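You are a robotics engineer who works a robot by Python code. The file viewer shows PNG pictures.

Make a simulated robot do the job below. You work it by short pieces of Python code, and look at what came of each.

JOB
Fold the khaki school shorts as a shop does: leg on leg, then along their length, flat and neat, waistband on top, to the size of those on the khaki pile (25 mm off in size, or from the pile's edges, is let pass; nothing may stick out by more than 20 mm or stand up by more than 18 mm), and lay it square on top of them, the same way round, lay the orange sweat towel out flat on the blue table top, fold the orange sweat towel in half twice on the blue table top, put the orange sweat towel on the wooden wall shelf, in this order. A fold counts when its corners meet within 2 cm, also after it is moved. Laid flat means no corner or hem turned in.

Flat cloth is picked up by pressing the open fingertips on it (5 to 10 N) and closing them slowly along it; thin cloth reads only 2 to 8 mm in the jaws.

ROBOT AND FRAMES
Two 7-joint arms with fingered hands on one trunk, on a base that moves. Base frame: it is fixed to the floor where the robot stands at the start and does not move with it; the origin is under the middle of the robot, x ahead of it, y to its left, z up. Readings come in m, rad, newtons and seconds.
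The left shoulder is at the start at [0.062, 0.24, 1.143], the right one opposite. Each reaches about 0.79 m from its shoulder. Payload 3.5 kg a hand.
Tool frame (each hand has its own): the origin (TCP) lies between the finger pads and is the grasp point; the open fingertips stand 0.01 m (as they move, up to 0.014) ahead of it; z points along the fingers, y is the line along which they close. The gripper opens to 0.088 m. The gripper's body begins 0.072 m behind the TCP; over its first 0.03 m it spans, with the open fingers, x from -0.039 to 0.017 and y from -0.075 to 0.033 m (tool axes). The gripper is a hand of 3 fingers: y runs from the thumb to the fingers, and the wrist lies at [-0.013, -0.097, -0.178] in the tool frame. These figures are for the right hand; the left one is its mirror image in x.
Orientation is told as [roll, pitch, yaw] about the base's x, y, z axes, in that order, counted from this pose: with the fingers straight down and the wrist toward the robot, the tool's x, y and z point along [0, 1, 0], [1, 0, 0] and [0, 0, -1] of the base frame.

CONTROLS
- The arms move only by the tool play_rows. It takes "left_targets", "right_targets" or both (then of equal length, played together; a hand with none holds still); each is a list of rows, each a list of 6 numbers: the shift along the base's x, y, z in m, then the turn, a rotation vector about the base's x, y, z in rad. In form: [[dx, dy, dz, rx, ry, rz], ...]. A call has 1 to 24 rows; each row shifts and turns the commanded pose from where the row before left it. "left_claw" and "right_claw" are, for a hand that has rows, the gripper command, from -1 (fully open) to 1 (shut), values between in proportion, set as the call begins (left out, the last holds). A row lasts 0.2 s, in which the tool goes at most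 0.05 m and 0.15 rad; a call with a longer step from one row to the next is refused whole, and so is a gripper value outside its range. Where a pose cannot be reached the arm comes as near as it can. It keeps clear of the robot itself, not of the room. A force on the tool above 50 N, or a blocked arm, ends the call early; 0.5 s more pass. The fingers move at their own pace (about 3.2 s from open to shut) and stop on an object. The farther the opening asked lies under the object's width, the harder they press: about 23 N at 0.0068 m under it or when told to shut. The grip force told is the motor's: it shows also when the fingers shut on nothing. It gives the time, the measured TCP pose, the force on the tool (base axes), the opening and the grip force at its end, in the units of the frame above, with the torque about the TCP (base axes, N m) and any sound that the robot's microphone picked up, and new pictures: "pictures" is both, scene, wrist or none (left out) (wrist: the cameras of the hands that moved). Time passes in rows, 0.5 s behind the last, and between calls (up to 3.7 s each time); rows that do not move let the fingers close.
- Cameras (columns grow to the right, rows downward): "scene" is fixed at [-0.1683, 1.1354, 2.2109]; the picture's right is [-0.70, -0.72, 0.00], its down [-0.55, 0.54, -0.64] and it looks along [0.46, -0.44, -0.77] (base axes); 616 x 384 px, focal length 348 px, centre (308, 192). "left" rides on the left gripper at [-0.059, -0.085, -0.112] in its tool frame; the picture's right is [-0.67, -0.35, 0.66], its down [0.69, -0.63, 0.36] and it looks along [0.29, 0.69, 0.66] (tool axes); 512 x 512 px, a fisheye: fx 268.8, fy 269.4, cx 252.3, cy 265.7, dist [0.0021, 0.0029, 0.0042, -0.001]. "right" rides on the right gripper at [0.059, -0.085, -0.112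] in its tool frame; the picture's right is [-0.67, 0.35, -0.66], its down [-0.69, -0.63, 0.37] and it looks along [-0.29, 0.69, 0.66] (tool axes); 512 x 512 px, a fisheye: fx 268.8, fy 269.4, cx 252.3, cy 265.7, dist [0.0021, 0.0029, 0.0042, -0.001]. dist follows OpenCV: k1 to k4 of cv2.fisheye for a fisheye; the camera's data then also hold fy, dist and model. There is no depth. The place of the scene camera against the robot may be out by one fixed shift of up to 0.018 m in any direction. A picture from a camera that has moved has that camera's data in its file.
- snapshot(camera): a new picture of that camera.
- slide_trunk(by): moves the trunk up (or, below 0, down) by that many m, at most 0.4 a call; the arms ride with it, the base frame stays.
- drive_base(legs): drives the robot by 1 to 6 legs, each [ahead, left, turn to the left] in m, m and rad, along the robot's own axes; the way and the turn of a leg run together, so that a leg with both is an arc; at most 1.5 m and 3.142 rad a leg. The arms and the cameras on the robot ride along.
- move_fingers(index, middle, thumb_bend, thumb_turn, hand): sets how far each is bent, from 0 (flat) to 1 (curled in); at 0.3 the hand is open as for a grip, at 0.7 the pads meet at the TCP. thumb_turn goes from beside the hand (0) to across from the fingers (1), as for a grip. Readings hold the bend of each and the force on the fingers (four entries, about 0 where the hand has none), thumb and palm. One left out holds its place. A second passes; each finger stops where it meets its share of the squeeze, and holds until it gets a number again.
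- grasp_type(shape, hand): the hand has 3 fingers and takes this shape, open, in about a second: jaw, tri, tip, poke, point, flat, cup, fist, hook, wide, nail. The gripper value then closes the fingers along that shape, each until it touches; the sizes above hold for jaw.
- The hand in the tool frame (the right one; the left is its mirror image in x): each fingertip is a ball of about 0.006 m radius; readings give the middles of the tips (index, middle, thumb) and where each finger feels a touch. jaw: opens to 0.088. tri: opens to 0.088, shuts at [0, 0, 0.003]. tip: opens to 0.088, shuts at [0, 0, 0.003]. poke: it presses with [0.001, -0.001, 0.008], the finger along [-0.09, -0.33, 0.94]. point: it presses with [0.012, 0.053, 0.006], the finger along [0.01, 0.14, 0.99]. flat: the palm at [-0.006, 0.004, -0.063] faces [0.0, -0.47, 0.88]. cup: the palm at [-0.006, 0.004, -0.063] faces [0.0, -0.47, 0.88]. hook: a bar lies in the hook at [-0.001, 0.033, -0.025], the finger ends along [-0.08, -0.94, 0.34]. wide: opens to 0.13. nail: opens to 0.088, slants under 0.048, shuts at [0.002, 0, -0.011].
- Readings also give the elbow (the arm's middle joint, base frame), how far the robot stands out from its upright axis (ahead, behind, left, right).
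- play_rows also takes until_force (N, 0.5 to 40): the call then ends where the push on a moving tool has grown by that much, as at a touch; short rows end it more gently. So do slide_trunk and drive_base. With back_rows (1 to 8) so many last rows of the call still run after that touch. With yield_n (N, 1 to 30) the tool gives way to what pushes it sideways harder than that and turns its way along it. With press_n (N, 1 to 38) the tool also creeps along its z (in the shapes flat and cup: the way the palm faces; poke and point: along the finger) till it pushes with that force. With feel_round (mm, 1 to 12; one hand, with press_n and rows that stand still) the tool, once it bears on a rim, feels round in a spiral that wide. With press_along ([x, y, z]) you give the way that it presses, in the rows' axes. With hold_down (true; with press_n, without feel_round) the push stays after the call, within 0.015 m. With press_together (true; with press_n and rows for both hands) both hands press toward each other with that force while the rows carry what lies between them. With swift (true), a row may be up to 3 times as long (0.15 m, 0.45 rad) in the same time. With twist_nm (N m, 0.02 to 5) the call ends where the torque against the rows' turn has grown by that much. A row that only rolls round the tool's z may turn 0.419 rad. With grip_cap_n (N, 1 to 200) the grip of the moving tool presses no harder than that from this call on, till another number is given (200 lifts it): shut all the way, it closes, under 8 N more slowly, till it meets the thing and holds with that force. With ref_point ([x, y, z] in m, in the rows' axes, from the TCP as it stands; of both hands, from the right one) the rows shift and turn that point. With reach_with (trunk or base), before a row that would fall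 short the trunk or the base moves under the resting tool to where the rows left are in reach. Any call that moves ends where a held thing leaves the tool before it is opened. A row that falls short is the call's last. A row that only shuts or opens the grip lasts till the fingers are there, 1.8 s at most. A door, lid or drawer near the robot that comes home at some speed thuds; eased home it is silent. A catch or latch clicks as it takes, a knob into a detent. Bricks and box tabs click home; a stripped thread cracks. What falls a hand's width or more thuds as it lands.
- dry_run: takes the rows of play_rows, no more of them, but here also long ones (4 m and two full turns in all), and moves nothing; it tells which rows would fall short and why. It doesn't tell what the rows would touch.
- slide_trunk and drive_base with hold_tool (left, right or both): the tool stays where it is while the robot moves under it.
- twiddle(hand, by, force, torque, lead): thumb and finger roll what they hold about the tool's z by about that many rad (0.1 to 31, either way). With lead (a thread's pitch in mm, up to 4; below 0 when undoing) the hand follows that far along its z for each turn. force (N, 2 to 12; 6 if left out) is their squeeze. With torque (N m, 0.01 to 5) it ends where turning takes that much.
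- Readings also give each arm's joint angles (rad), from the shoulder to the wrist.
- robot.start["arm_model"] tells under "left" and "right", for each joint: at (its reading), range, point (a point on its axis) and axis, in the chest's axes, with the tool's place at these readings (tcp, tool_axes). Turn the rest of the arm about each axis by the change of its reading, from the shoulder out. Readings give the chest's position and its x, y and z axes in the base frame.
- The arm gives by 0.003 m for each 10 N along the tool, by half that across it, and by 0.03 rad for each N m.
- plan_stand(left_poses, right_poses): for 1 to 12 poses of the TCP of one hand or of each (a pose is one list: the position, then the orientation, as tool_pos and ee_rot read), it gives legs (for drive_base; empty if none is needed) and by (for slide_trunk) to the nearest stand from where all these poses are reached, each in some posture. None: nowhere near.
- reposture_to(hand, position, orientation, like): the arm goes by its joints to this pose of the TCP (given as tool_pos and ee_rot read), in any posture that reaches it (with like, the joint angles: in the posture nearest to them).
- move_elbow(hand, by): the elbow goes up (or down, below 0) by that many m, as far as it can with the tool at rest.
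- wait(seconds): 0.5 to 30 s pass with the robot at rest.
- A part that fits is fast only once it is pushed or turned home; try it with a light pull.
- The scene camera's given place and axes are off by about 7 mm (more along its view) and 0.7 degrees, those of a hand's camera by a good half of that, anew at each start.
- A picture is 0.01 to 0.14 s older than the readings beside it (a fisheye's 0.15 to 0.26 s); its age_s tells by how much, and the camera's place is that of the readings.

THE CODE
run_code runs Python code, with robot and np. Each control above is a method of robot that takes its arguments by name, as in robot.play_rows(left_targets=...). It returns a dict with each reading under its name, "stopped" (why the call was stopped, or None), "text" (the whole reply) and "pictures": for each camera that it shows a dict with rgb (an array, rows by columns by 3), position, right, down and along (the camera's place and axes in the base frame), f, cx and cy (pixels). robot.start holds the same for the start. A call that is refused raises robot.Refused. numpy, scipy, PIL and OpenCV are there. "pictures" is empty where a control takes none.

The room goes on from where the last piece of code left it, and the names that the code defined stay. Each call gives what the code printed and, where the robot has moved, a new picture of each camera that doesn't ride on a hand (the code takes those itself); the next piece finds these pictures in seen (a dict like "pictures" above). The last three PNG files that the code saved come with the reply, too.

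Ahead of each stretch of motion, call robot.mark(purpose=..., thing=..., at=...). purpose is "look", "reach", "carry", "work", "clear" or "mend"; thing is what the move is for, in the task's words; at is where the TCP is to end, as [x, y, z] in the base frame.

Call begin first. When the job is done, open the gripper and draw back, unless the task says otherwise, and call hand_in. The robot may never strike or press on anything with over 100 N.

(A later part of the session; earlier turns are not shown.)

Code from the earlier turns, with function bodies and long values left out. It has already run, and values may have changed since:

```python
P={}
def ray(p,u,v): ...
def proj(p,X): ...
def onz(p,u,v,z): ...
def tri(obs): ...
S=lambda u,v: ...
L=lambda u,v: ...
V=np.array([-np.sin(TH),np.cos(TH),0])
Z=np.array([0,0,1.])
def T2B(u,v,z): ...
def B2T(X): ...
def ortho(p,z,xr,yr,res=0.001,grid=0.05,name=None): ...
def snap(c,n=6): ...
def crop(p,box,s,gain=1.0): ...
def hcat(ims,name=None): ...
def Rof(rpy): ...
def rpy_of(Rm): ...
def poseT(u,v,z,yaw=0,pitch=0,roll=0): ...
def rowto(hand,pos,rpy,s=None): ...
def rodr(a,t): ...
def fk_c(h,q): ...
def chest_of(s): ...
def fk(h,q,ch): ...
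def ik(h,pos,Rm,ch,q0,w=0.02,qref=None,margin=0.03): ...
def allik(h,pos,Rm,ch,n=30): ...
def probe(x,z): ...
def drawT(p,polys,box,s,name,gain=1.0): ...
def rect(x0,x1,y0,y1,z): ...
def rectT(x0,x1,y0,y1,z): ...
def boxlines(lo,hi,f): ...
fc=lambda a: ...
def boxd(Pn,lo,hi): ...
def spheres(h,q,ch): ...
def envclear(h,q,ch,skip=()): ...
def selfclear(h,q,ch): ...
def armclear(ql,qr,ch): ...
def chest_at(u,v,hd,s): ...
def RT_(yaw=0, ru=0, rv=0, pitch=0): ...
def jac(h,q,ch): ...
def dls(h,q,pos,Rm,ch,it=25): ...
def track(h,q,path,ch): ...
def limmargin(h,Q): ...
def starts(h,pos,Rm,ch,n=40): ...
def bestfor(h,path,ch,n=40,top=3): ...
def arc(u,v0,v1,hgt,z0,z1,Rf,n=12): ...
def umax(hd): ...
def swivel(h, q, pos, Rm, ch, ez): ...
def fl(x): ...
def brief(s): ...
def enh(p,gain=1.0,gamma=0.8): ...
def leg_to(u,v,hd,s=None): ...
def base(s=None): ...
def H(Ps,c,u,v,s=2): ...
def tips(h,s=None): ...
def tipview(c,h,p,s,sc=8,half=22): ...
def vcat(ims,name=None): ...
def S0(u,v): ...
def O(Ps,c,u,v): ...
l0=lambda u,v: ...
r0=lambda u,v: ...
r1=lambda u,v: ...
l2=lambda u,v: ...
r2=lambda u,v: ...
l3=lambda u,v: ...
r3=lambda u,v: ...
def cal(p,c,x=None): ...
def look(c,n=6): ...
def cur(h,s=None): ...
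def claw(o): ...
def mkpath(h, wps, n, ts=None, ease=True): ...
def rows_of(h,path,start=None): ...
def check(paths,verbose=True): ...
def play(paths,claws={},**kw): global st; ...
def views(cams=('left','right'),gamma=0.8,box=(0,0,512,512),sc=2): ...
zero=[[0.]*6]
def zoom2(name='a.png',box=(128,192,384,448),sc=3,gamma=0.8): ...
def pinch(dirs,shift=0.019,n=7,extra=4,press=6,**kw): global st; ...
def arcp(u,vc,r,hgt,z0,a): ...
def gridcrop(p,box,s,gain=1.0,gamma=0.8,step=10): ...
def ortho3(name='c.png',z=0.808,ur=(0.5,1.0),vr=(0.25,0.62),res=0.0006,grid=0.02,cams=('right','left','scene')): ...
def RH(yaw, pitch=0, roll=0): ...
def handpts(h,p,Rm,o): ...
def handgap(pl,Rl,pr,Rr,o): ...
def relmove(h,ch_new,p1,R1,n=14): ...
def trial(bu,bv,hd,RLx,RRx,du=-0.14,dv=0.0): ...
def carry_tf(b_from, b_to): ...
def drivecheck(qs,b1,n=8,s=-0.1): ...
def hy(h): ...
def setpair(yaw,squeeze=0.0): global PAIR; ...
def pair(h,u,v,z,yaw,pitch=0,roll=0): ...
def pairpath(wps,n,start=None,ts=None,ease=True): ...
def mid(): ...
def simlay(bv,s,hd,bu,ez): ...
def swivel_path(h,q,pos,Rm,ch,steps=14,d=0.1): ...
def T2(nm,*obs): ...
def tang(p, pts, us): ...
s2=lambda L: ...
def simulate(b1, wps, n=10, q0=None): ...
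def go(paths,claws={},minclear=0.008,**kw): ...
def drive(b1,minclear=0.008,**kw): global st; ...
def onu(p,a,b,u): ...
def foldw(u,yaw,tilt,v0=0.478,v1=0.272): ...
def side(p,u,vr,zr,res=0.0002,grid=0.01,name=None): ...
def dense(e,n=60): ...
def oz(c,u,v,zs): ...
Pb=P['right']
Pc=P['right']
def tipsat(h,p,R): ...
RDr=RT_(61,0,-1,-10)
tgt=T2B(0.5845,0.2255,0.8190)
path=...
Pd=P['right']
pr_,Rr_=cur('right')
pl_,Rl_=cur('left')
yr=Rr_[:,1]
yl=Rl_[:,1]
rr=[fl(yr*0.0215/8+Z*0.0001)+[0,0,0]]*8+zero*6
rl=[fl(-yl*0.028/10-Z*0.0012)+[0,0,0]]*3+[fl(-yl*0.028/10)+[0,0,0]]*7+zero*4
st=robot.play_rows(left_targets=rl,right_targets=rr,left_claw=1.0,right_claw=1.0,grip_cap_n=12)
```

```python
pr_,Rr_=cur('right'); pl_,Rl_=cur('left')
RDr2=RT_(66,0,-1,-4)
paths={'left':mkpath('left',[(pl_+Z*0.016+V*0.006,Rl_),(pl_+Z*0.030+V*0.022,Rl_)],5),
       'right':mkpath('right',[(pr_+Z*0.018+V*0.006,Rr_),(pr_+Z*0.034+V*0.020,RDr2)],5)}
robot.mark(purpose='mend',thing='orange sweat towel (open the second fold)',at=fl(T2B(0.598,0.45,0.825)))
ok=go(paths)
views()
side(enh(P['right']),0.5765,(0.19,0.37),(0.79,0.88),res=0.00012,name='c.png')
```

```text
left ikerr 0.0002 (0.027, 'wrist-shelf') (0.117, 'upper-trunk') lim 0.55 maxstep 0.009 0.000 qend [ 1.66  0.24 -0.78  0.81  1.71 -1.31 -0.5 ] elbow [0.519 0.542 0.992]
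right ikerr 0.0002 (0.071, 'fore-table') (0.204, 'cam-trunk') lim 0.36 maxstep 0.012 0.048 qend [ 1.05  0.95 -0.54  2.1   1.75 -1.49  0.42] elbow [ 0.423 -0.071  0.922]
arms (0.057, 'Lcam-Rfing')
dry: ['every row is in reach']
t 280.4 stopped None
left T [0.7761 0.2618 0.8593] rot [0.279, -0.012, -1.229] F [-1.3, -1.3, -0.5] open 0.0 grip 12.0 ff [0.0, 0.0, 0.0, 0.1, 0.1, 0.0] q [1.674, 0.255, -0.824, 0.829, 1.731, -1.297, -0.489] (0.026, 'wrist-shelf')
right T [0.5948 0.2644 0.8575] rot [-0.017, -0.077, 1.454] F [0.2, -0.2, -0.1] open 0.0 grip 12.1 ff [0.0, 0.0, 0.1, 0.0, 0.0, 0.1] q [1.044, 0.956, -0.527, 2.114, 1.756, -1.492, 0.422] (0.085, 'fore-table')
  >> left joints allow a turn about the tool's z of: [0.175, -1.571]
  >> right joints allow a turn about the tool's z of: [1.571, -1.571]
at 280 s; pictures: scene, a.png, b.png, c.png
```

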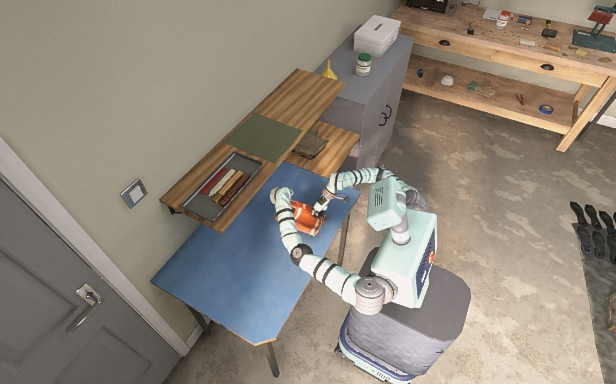

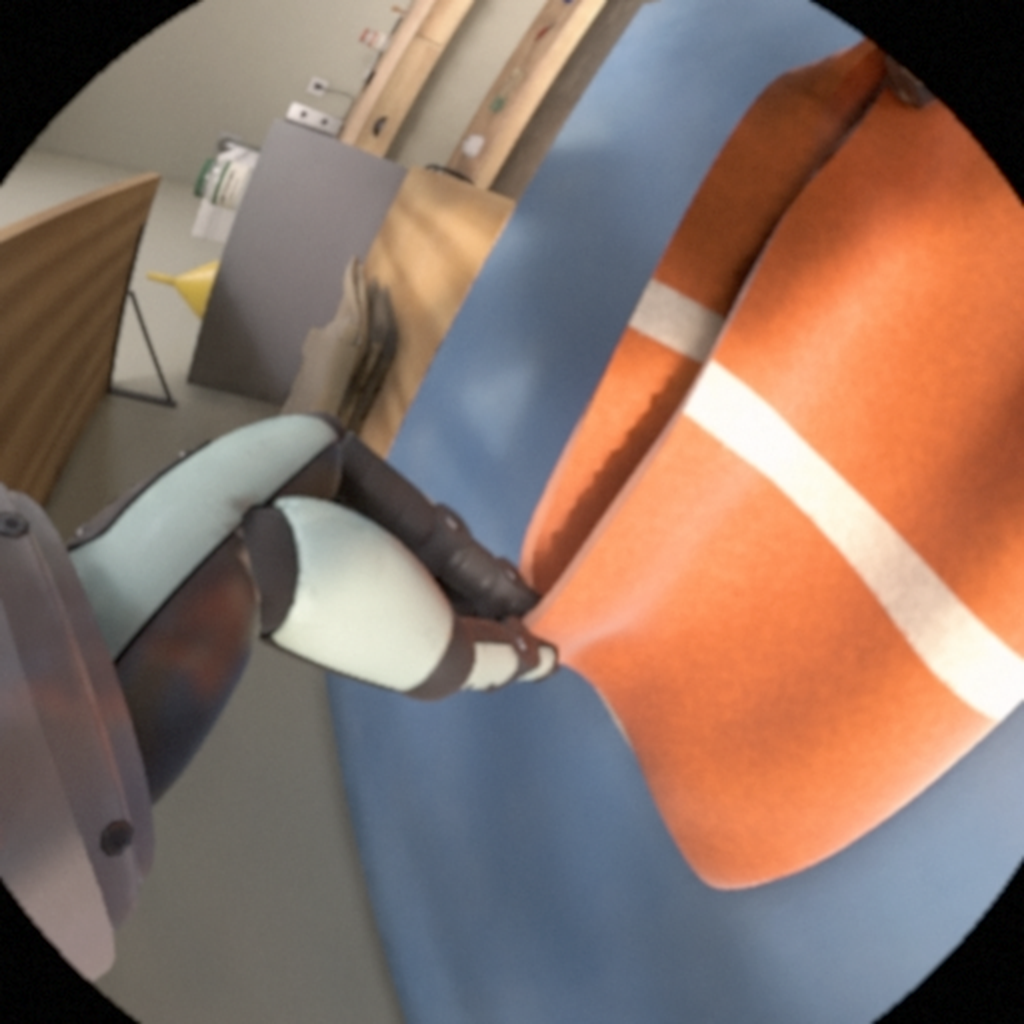

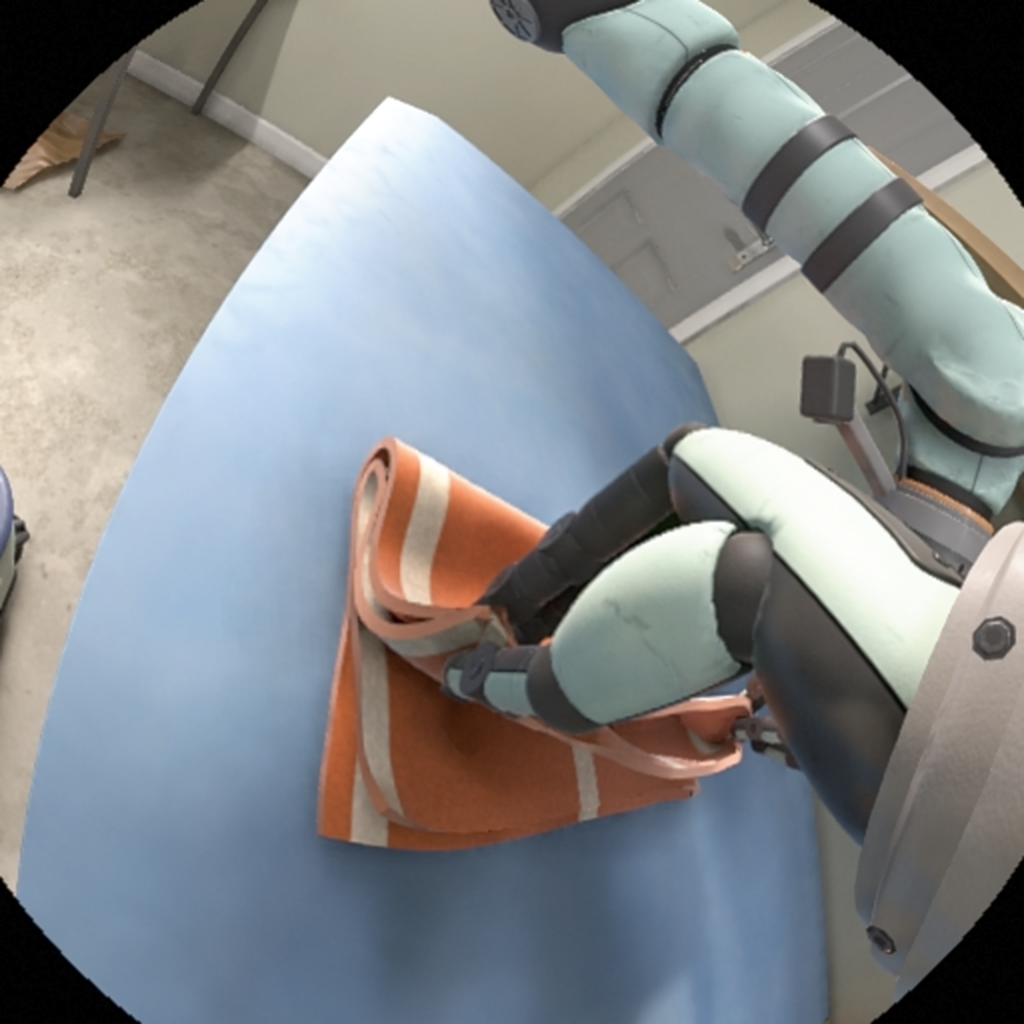

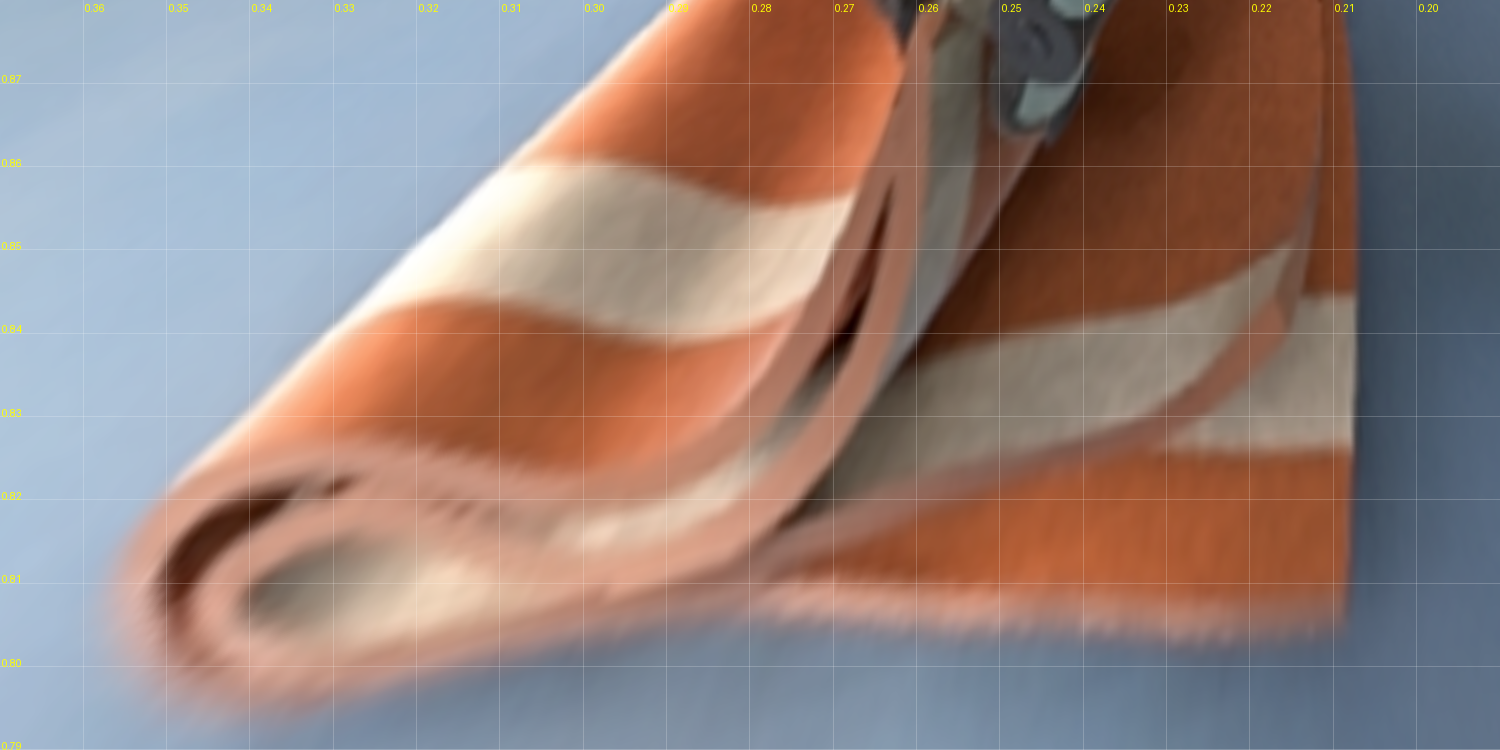

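```python
gridcrop(P['right'],(200,280,300,370),9).save('a.png')
pr_,Rr_=cur('right'); pl_,Rl_=cur('left')
for du,hz,rv in ((0.06,1.02,-24),(0.05,1.02,-28),(0.04,1.02,-30)):
    RHl=RT_(-88,0,rv,0); RHr=RT_(72,0,-3,-2)
    paths={'left':mkpath('left',[(T2B(0.776-du*0.55,0.285,0.91),RT_(-88,0,(rv-16)/2-1,0)),(T2B(0.776-du,0.288,0.97),RHl),(T2B(0.776-du,0.275,hz),RHl)],14),
           'right':mkpath('right',[(T2B(0.595-du*0.55,0.280,0.91),RDr2),(T2B(0.595-du,0.280,0.97),RHr),(T2B(0.595-du,0.266,hz),RHr)],14)}
    print(du,rv,check(paths)); print()
```

```text
left ikerr 0.0004 (0.026, 'wrist-shelf') (0.13, 'upper-trunk') lim 0.68 maxstep 0.018 0.019 qend [ 1.83  0.5  -0.82  1.32  1.8  -1.5  -0.06] elbow [0.528 0.602 1.065]
right ikerr 0.0003 (0.086, 'fore-table') (0.12, 'cam-trunk') lim 0.25 maxstep 0.015 0.024 qend [ 1.49  1.12 -0.49  2.18  2.26 -1.69  0.66] elbow [ 0.45  -0.075  1.044]
arms (0.053, 'Lcam-Rfing')
dry: ['every row is in reach']
0.06 -24 (0.026, True)

left ikerr 0.0004 (0.027, 'wrist-shelf') (0.13, 'upper-trunk') lim 0.68 maxstep 0.016 0.027 qend [ 1.82  0.5  -0.82  1.33  1.73 -1.45 -0.1 ] elbow [0.529 0.603 1.061]
right ikerr 0.0004 (0.086, 'fore-table') (0.128, 'cam-trunk') lim 0.29 maxstep 0.015 0.024 qend [ 1.49  1.11 -0.49  2.14  2.26 -1.69  0.63] elbow [ 0.453 -0.072  1.042]
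arms (0.047, 'Lcam-Rfing')
dry: ['every row is in reach']
0.05 -28 (0.027, True)

left ikerr 0.0003 (0.026, 'wrist-shelf') (0.13, 'upper-trunk') lim 0.68 maxstep 0.016 0.031 qend [ 1.82  0.49 -0.82  1.31  1.69 -1.43 -0.14] elbow [0.529 0.601 1.06 ]
right ikerr 0.0004 (0.086, 'fore-table') (0.135, 'cam-trunk') lim 0.32 maxstep 0.014 0.024 qend [ 1.49  1.1  -0.5   2.11  2.25 -1.7   0.61] elbow [ 0.456 -0.069  1.04 ]
arms (0.044, 'Lcam-Rfing')
dry: ['every row is in reach']
0.04 -30 (0.026, True)
at 280 s; pictures: scene, a.png
```

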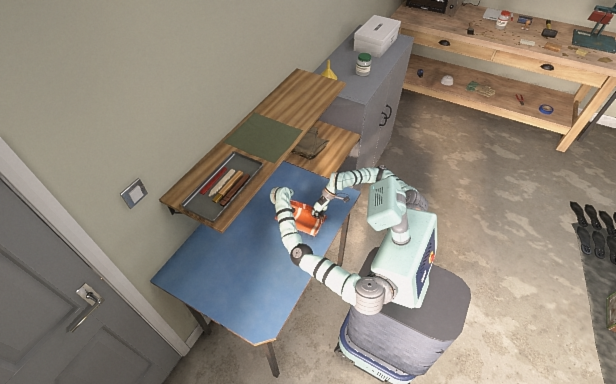

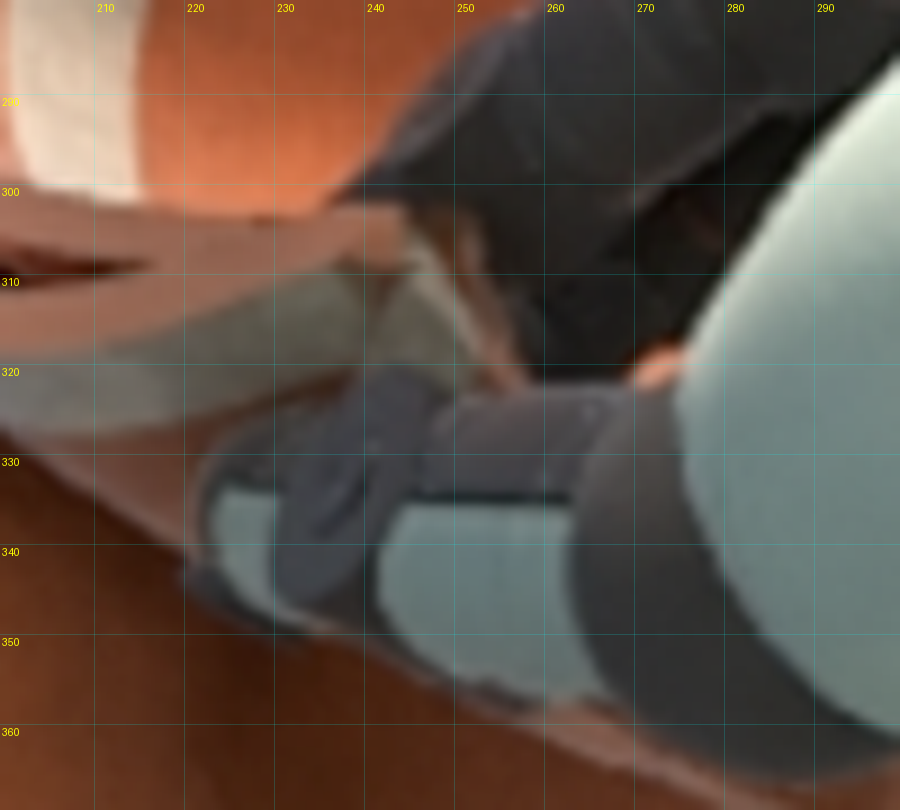

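```python
du,hz,rv=0.03,1.015,-31
RHl=RT_(-88,0,rv,0); RHr=RT_(72,0,-3,-2)
paths={'left':mkpath('left',[(T2B(0.776-du*0.5,0.290,0.91),RT_(-88,0,-26,0)),(T2B(0.776-du,0.296,0.965),RHl),(T2B(0.776-du,0.286,hz),RHl)],14),
       'right':mkpath('right',[(T2B(0.596-du*0.5,0.284,0.91),RDr2),(T2B(0.596-du,0.286,0.965),RHr),(T2B(0.596-du,0.274,hz),RHr)],14)}
robot.mark(purpose='mend',thing='orange sweat towel (lift it so that its two sheets even out)',at=fl(paths['right'][-1][0]))
ok=go(paths,minclear=0.018)
views()
P['scene']=look('scene',6)
gridcrop(P['scene'],(255,150,365,260),8).save('c.png')
```

```text
left ikerr 0.0003 (0.027, 'wrist-shelf') (0.129, 'upper-trunk') lim 0.68 maxstep 0.016 0.037 qend [ 1.8   0.51 -0.81  1.31  1.68 -1.41 -0.18] elbow [0.529 0.609 1.055]
right ikerr 0.0004 (0.085, 'fore-table') (0.141, 'cam-trunk') lim 0.36 maxstep 0.014 0.025 qend [ 1.5   1.06 -0.52  2.07  2.22 -1.7   0.6 ] elbow [ 0.463 -0.06   1.036]
arms (0.044, 'Lcam-Rfing')
dry: ['every row is in reach']
t 283.8 stopped None
left T [0.7454 0.2861 1.015 ] rot [0.543, -0.016, -1.236] F [-0.9, 0.9, 2.4] open 0.0 grip 12.4 ff [0.0, 0.0, 0.0, 0.1, 0.0, 0.0] q [1.798, 0.508, -0.812, 1.319, 1.674, -1.417, -0.168] (0.049, 'hand-shelf')
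right T [0.566  0.2732 1.0154] rot [-0.049, -0.051, 1.566] F [1.9, 0.9, -1.6] open 0.0 grip 12.1 ff [0.1, 0.1, 0.1, 0.0, 0.0, 0.1] q [1.501, 1.077, -0.531, 2.073, 2.229, -1.688, 0.583] (0.186, 'upper-table')
  >> left joints allow a turn about the tool's z of: [0.873, -1.047]
  >> right joints allow a turn about the tool's z of: [2.443, -0.873]
at 284 s; pictures: scene, a.png, b.png, c.png
```

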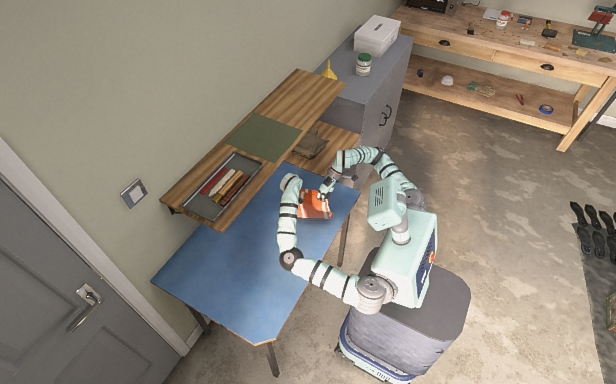

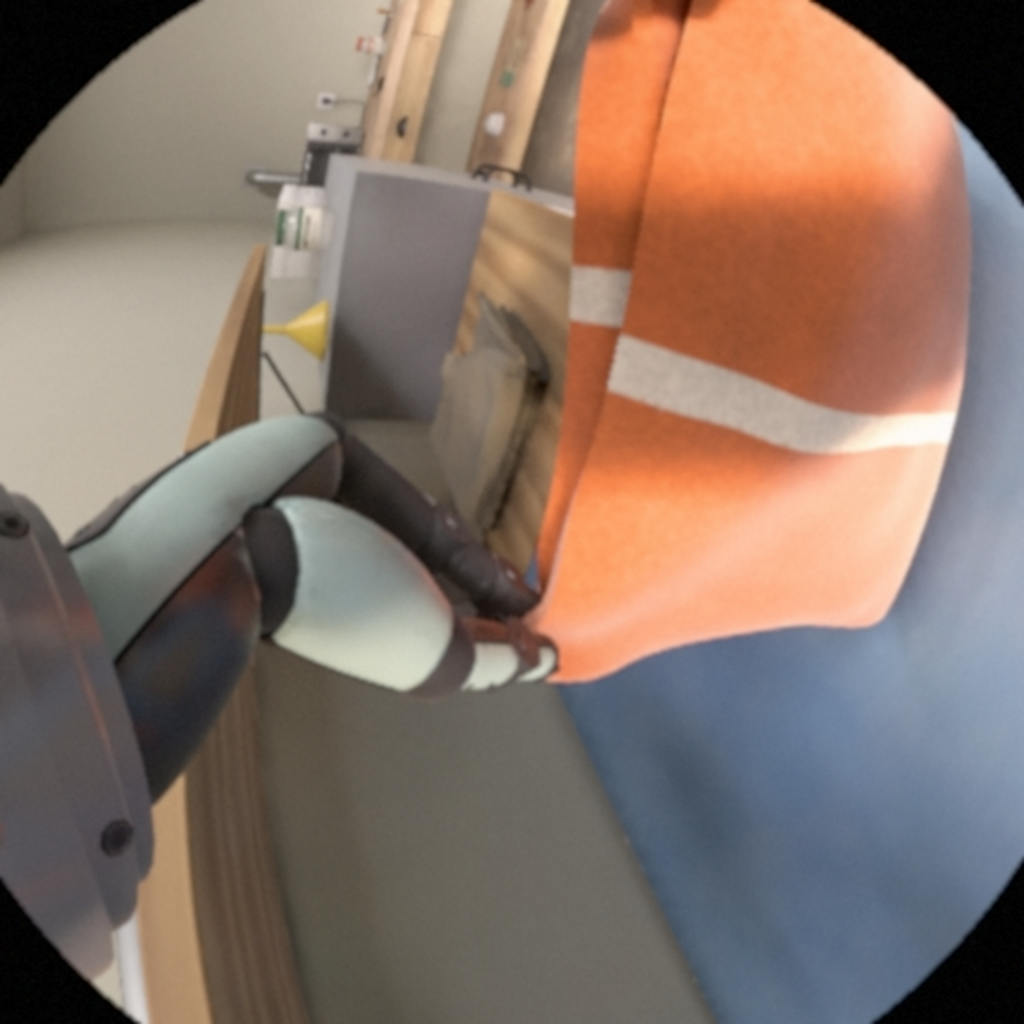

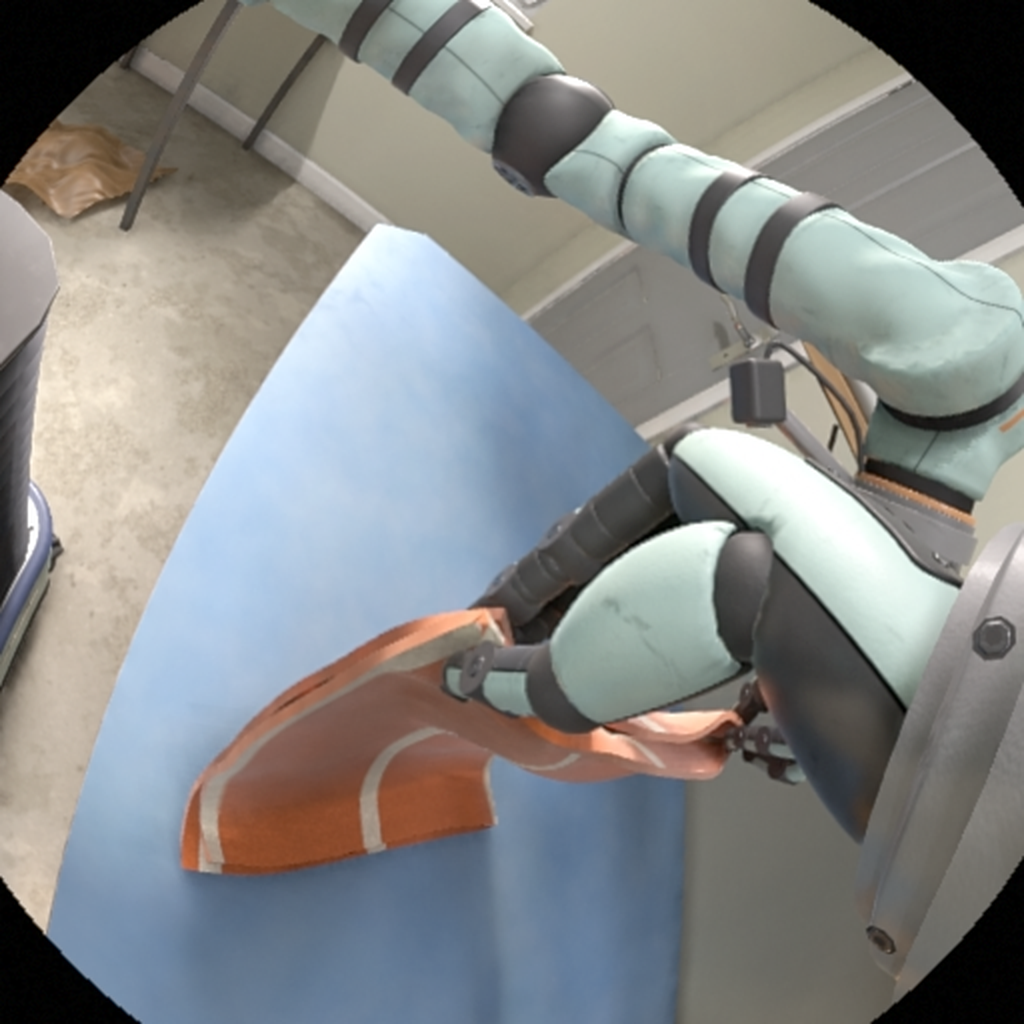

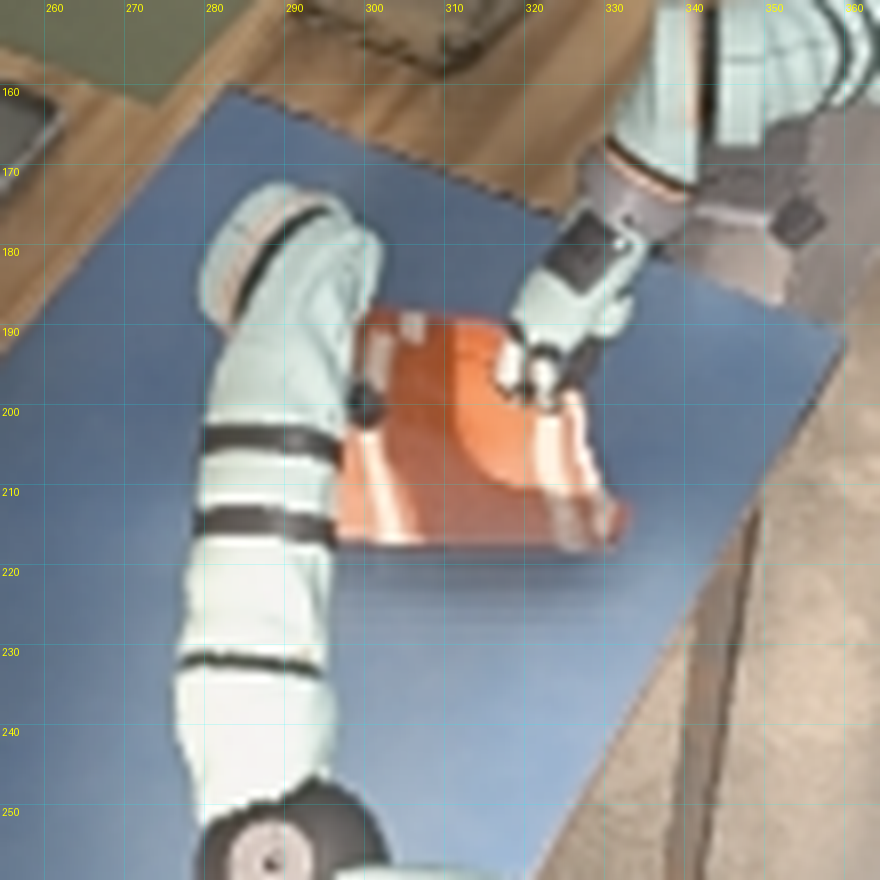

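```python
P['right']=look('right',8)
gridcrop(P['right'],(80,290,270,450),8).save('a.png')
ortho(enh(P['right']),0.806,(0.50,0.84),(0.16,0.36),res=0.00035,grid=0.02,name='b.png')
print(B2T(P['right']['position']))
```

```text
[0.4814 0.2112 1.1167]
at 284 s; pictures: a.png, b.png
```

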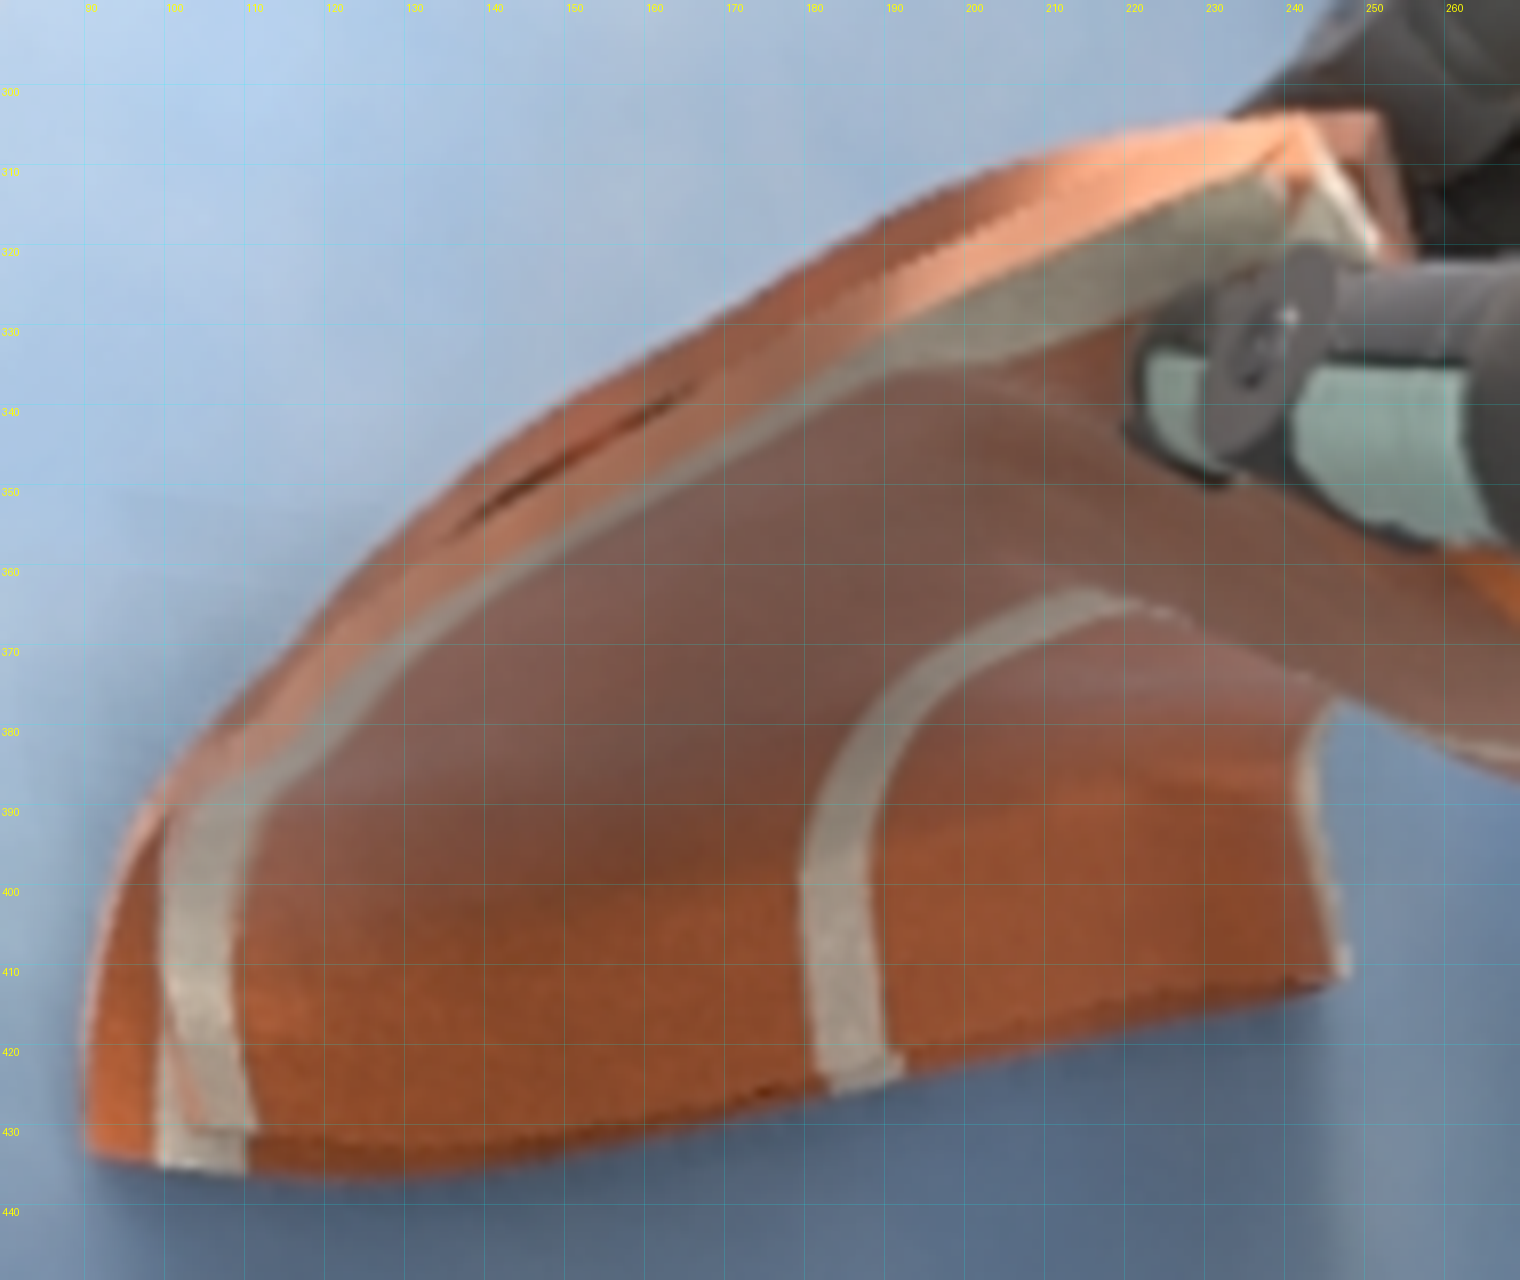

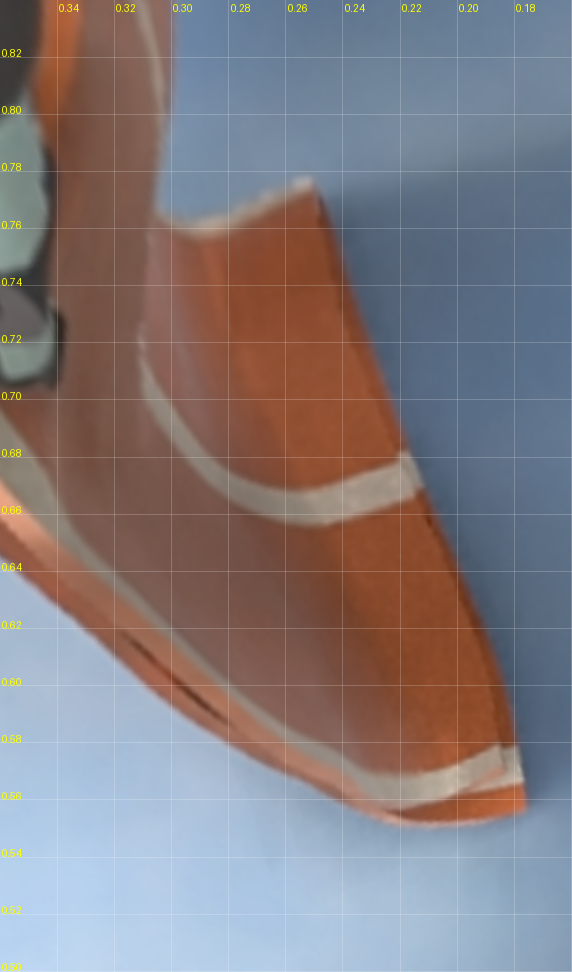

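```python
pr_,Rr_=cur('right'); pl_,Rl_=cur('left')
RHr2=RT_(78,0,-3,-2)
paths={'left':mkpath('left',[(T2B(0.747,0.315,1.030),RHl),(T2B(0.748,0.365,1.018),RHl)],8),
       'right':mkpath('right',[(T2B(0.566,0.310,1.042),RHr),(T2B(0.566,0.365,1.030),RHr2)],8)}
robot.mark(purpose='mend',thing='orange sweat towel (lay it flat again, folded once)',at=fl(T2B(0.567,0.54,0.825)))
ok=go(paths,minclear=0.018)
views()
P['scene']=look('scene',6)
hcat([ortho(enh(P['right']),0.806,(0.50,0.84),(0.22,0.44),res=0.0004,grid=0.02),gridcrop(P['scene'],(245,160,355,270),7)],'c.png')
```

```text
left ikerr 0.0003 (0.045, 'hand-shelf') (0.144, 'upper-trunk') lim 0.92 maxstep 0.013 0.001 qend [ 1.7   0.7  -0.74  1.46  1.78 -1.46 -0.23] elbow [0.518 0.673 1.045]
right ikerr 0.0003 (0.183, 'wrist-shelf') (0.115, 'cam-trunk') lim 0.46 maxstep 0.016 0.027 qend [ 1.69  0.8  -0.68  1.92  2.14 -1.7   0.63] elbow [0.507 0.019 1.055]
arms (0.037, 'Lcam-Rfing')
dry: ['every row is in reach']
t 285.9 stopped None
left T [0.7486 0.3656 1.0173] rot [0.534, -0.021, -1.236] F [-0.1, -1.5, 1.9] open 0.0 grip 12.0 ff [0.0, 0.0, 0.0, 0.0, 0.1, 0.0] q [1.702, 0.698, -0.74, 1.457, 1.789, -1.466, -0.222] (0.045, 'hand-shelf')
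right T [0.5661 0.3663 1.0298] rot [-0.052, -0.049, 1.667] F [0.2, 0.2, 0.4] open 0.0 grip 12.0 ff [0.1, 0.0, 0.0, 0.0, 0.0, 0.1] q [1.698, 0.812, -0.672, 1.927, 2.147, -1.702, 0.637] (0.185, 'hand-shelf')
  >> left joints allow a turn about the tool's z of: [1.396, -0.873]
  >> right joints allow a turn about the tool's z of: [2.443, -1.047]
at 286 s; pictures: scene, a.png, b.png, c.png
```

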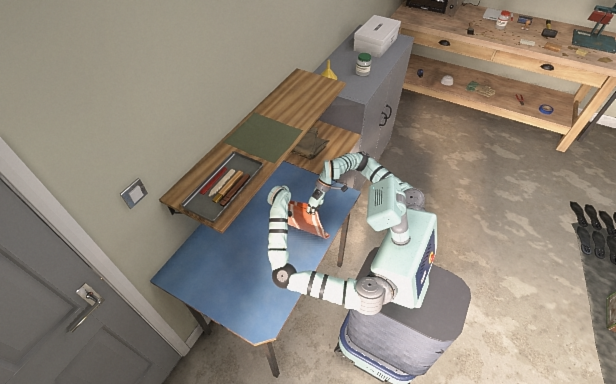

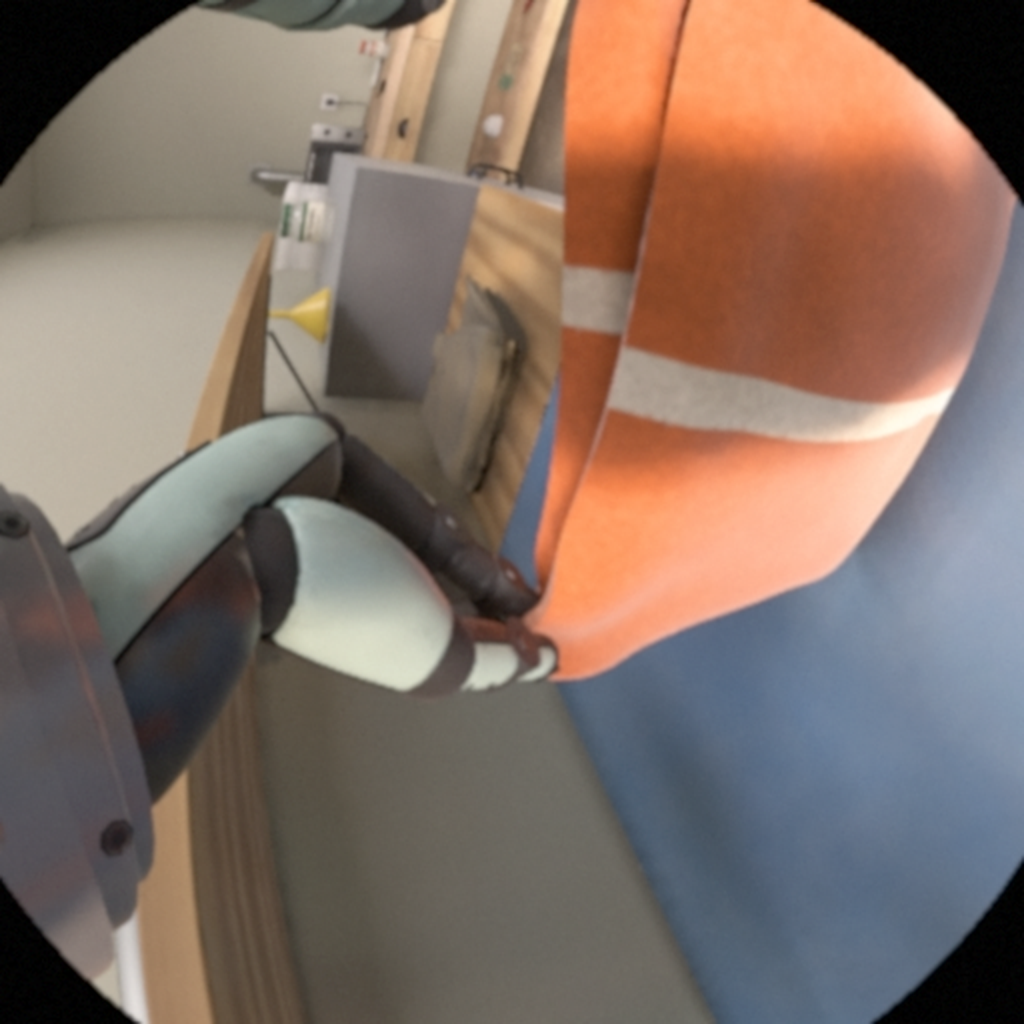

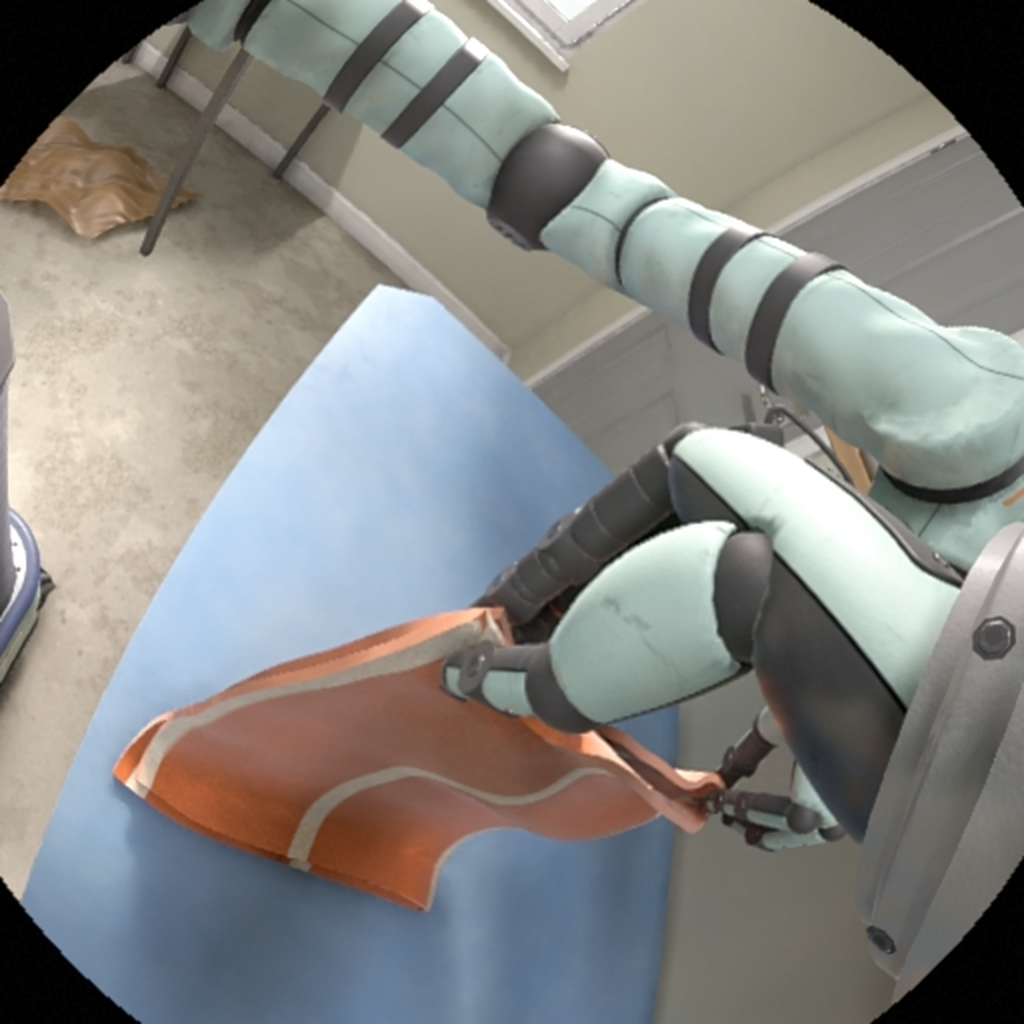

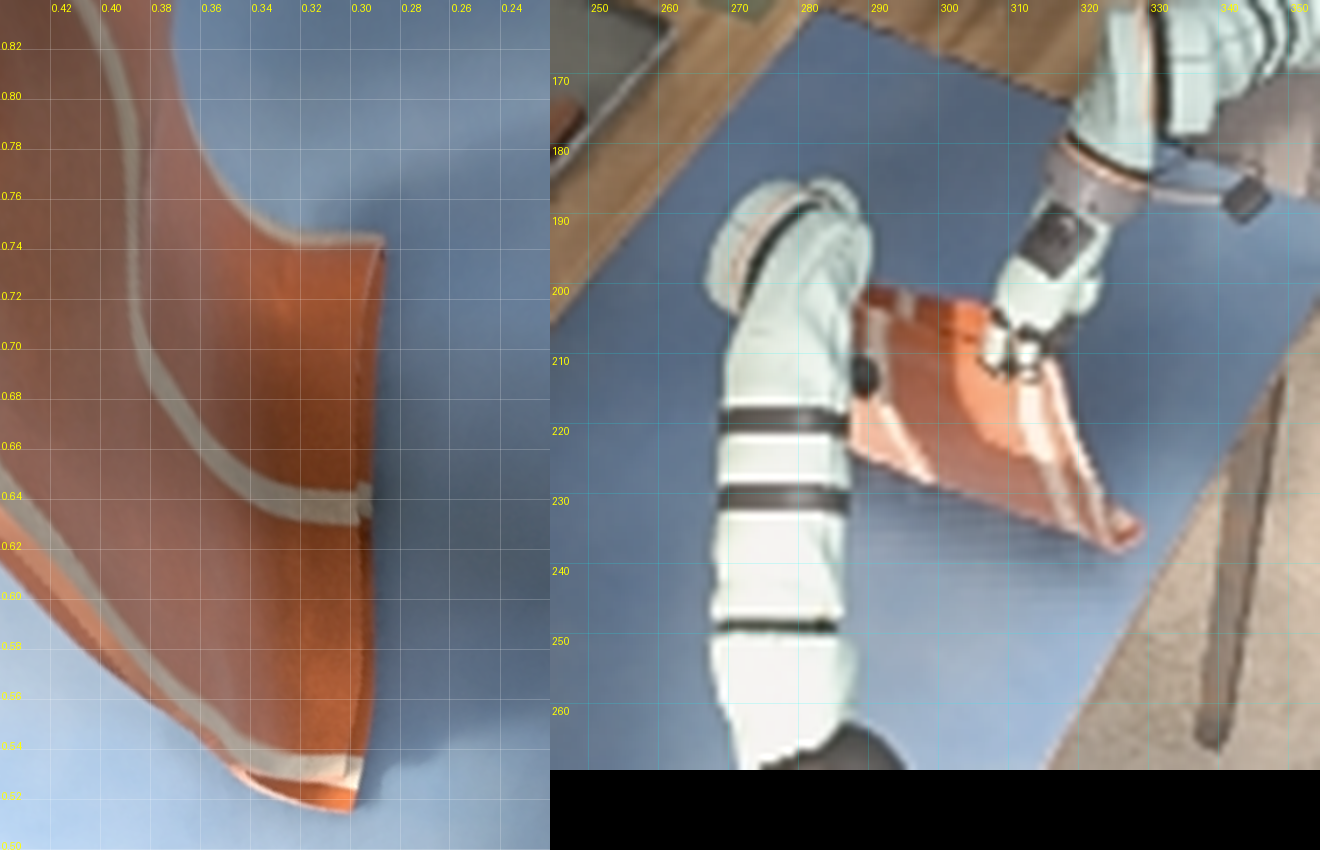

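```python
RLl=RT_(-88,0,-14,0); RLr=RT_(80,0,-3,-2)
paths={'left':mkpath('left',[(T2B(0.733,0.440,0.922),RT_(-88,0,-21,0)),(T2B(0.727,0.518,0.830),RLl)],13),
       'right':mkpath('right',[(T2B(0.552,0.453,0.928),RLr),(T2B(0.546,0.538,0.828),RLr)],13)}
w,okk=check(paths)
print(w,okk)
```

```text
left ikerr 0.0004 (0.044, 'hand-shelf') (0.169, 'upper-trunk') lim 0.86 maxstep 0.024 0.032 qend [ 1.22  0.92 -0.66  1.49  2.   -1.43 -0.56] elbow [0.457 0.77  0.949]
right ikerr 0.0004 (0.061, 'fore-table') (0.119, 'cam-trunk') lim 0.57 maxstep 0.027 0.007 qend [ 1.45  0.24 -0.98  1.67  1.42 -1.44  0.56] elbow [0.502 0.159 0.924]
arms (0.039, 'Lcam-Rfing')
dry: ['every row is in reach']
0.044 True
at 286 s; pictures: scene
```

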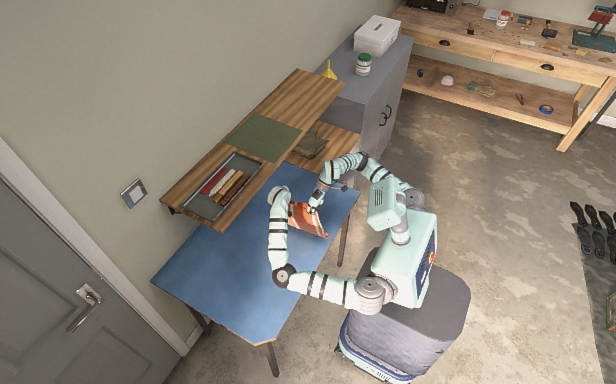

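```python
robot.mark(purpose='mend',thing='orange sweat towel (lay it flat again, folded once)',at=fl(paths['right'][-1][0]))
play(paths)
views()
ortho3('c.png',0.808,(0.48,0.80),(0.26,0.60),res=0.00055,grid=0.02)
```

```text
t 289.9 stopped None
left T [0.7272 0.5178 0.8302] rot [0.25, -0.004, -1.239] F [0.2, 1.0, 1.3] open 0.0 grip 11.9 ff [0.0, 0.0, 0.0, 0.1, 0.0, 0.0] q [1.232, 0.916, -0.667, 1.497, 1.998, -1.436, -0.546] (0.074, 'wrist-shelf')
right T [0.5459 0.5381 0.828 ] rot [-0.047, -0.042, 1.698] F [-1.2, 0.7, 0.0] open 0.0 grip 12.2 ff [0.0, 0.2, 0.0, 0.1, 0.1, 0.0] q [1.452, 0.25, -0.976, 1.686, 1.428, -1.449, 0.576] (0.061, 'fore-table')
  >> left joints allow a turn about the tool's z of: [3.491, -1.396]
  >> right joints allow a turn about the tool's z of: [1.571, -1.571]
at 290 s; pictures: scene, a.png, b.png, c.png
```

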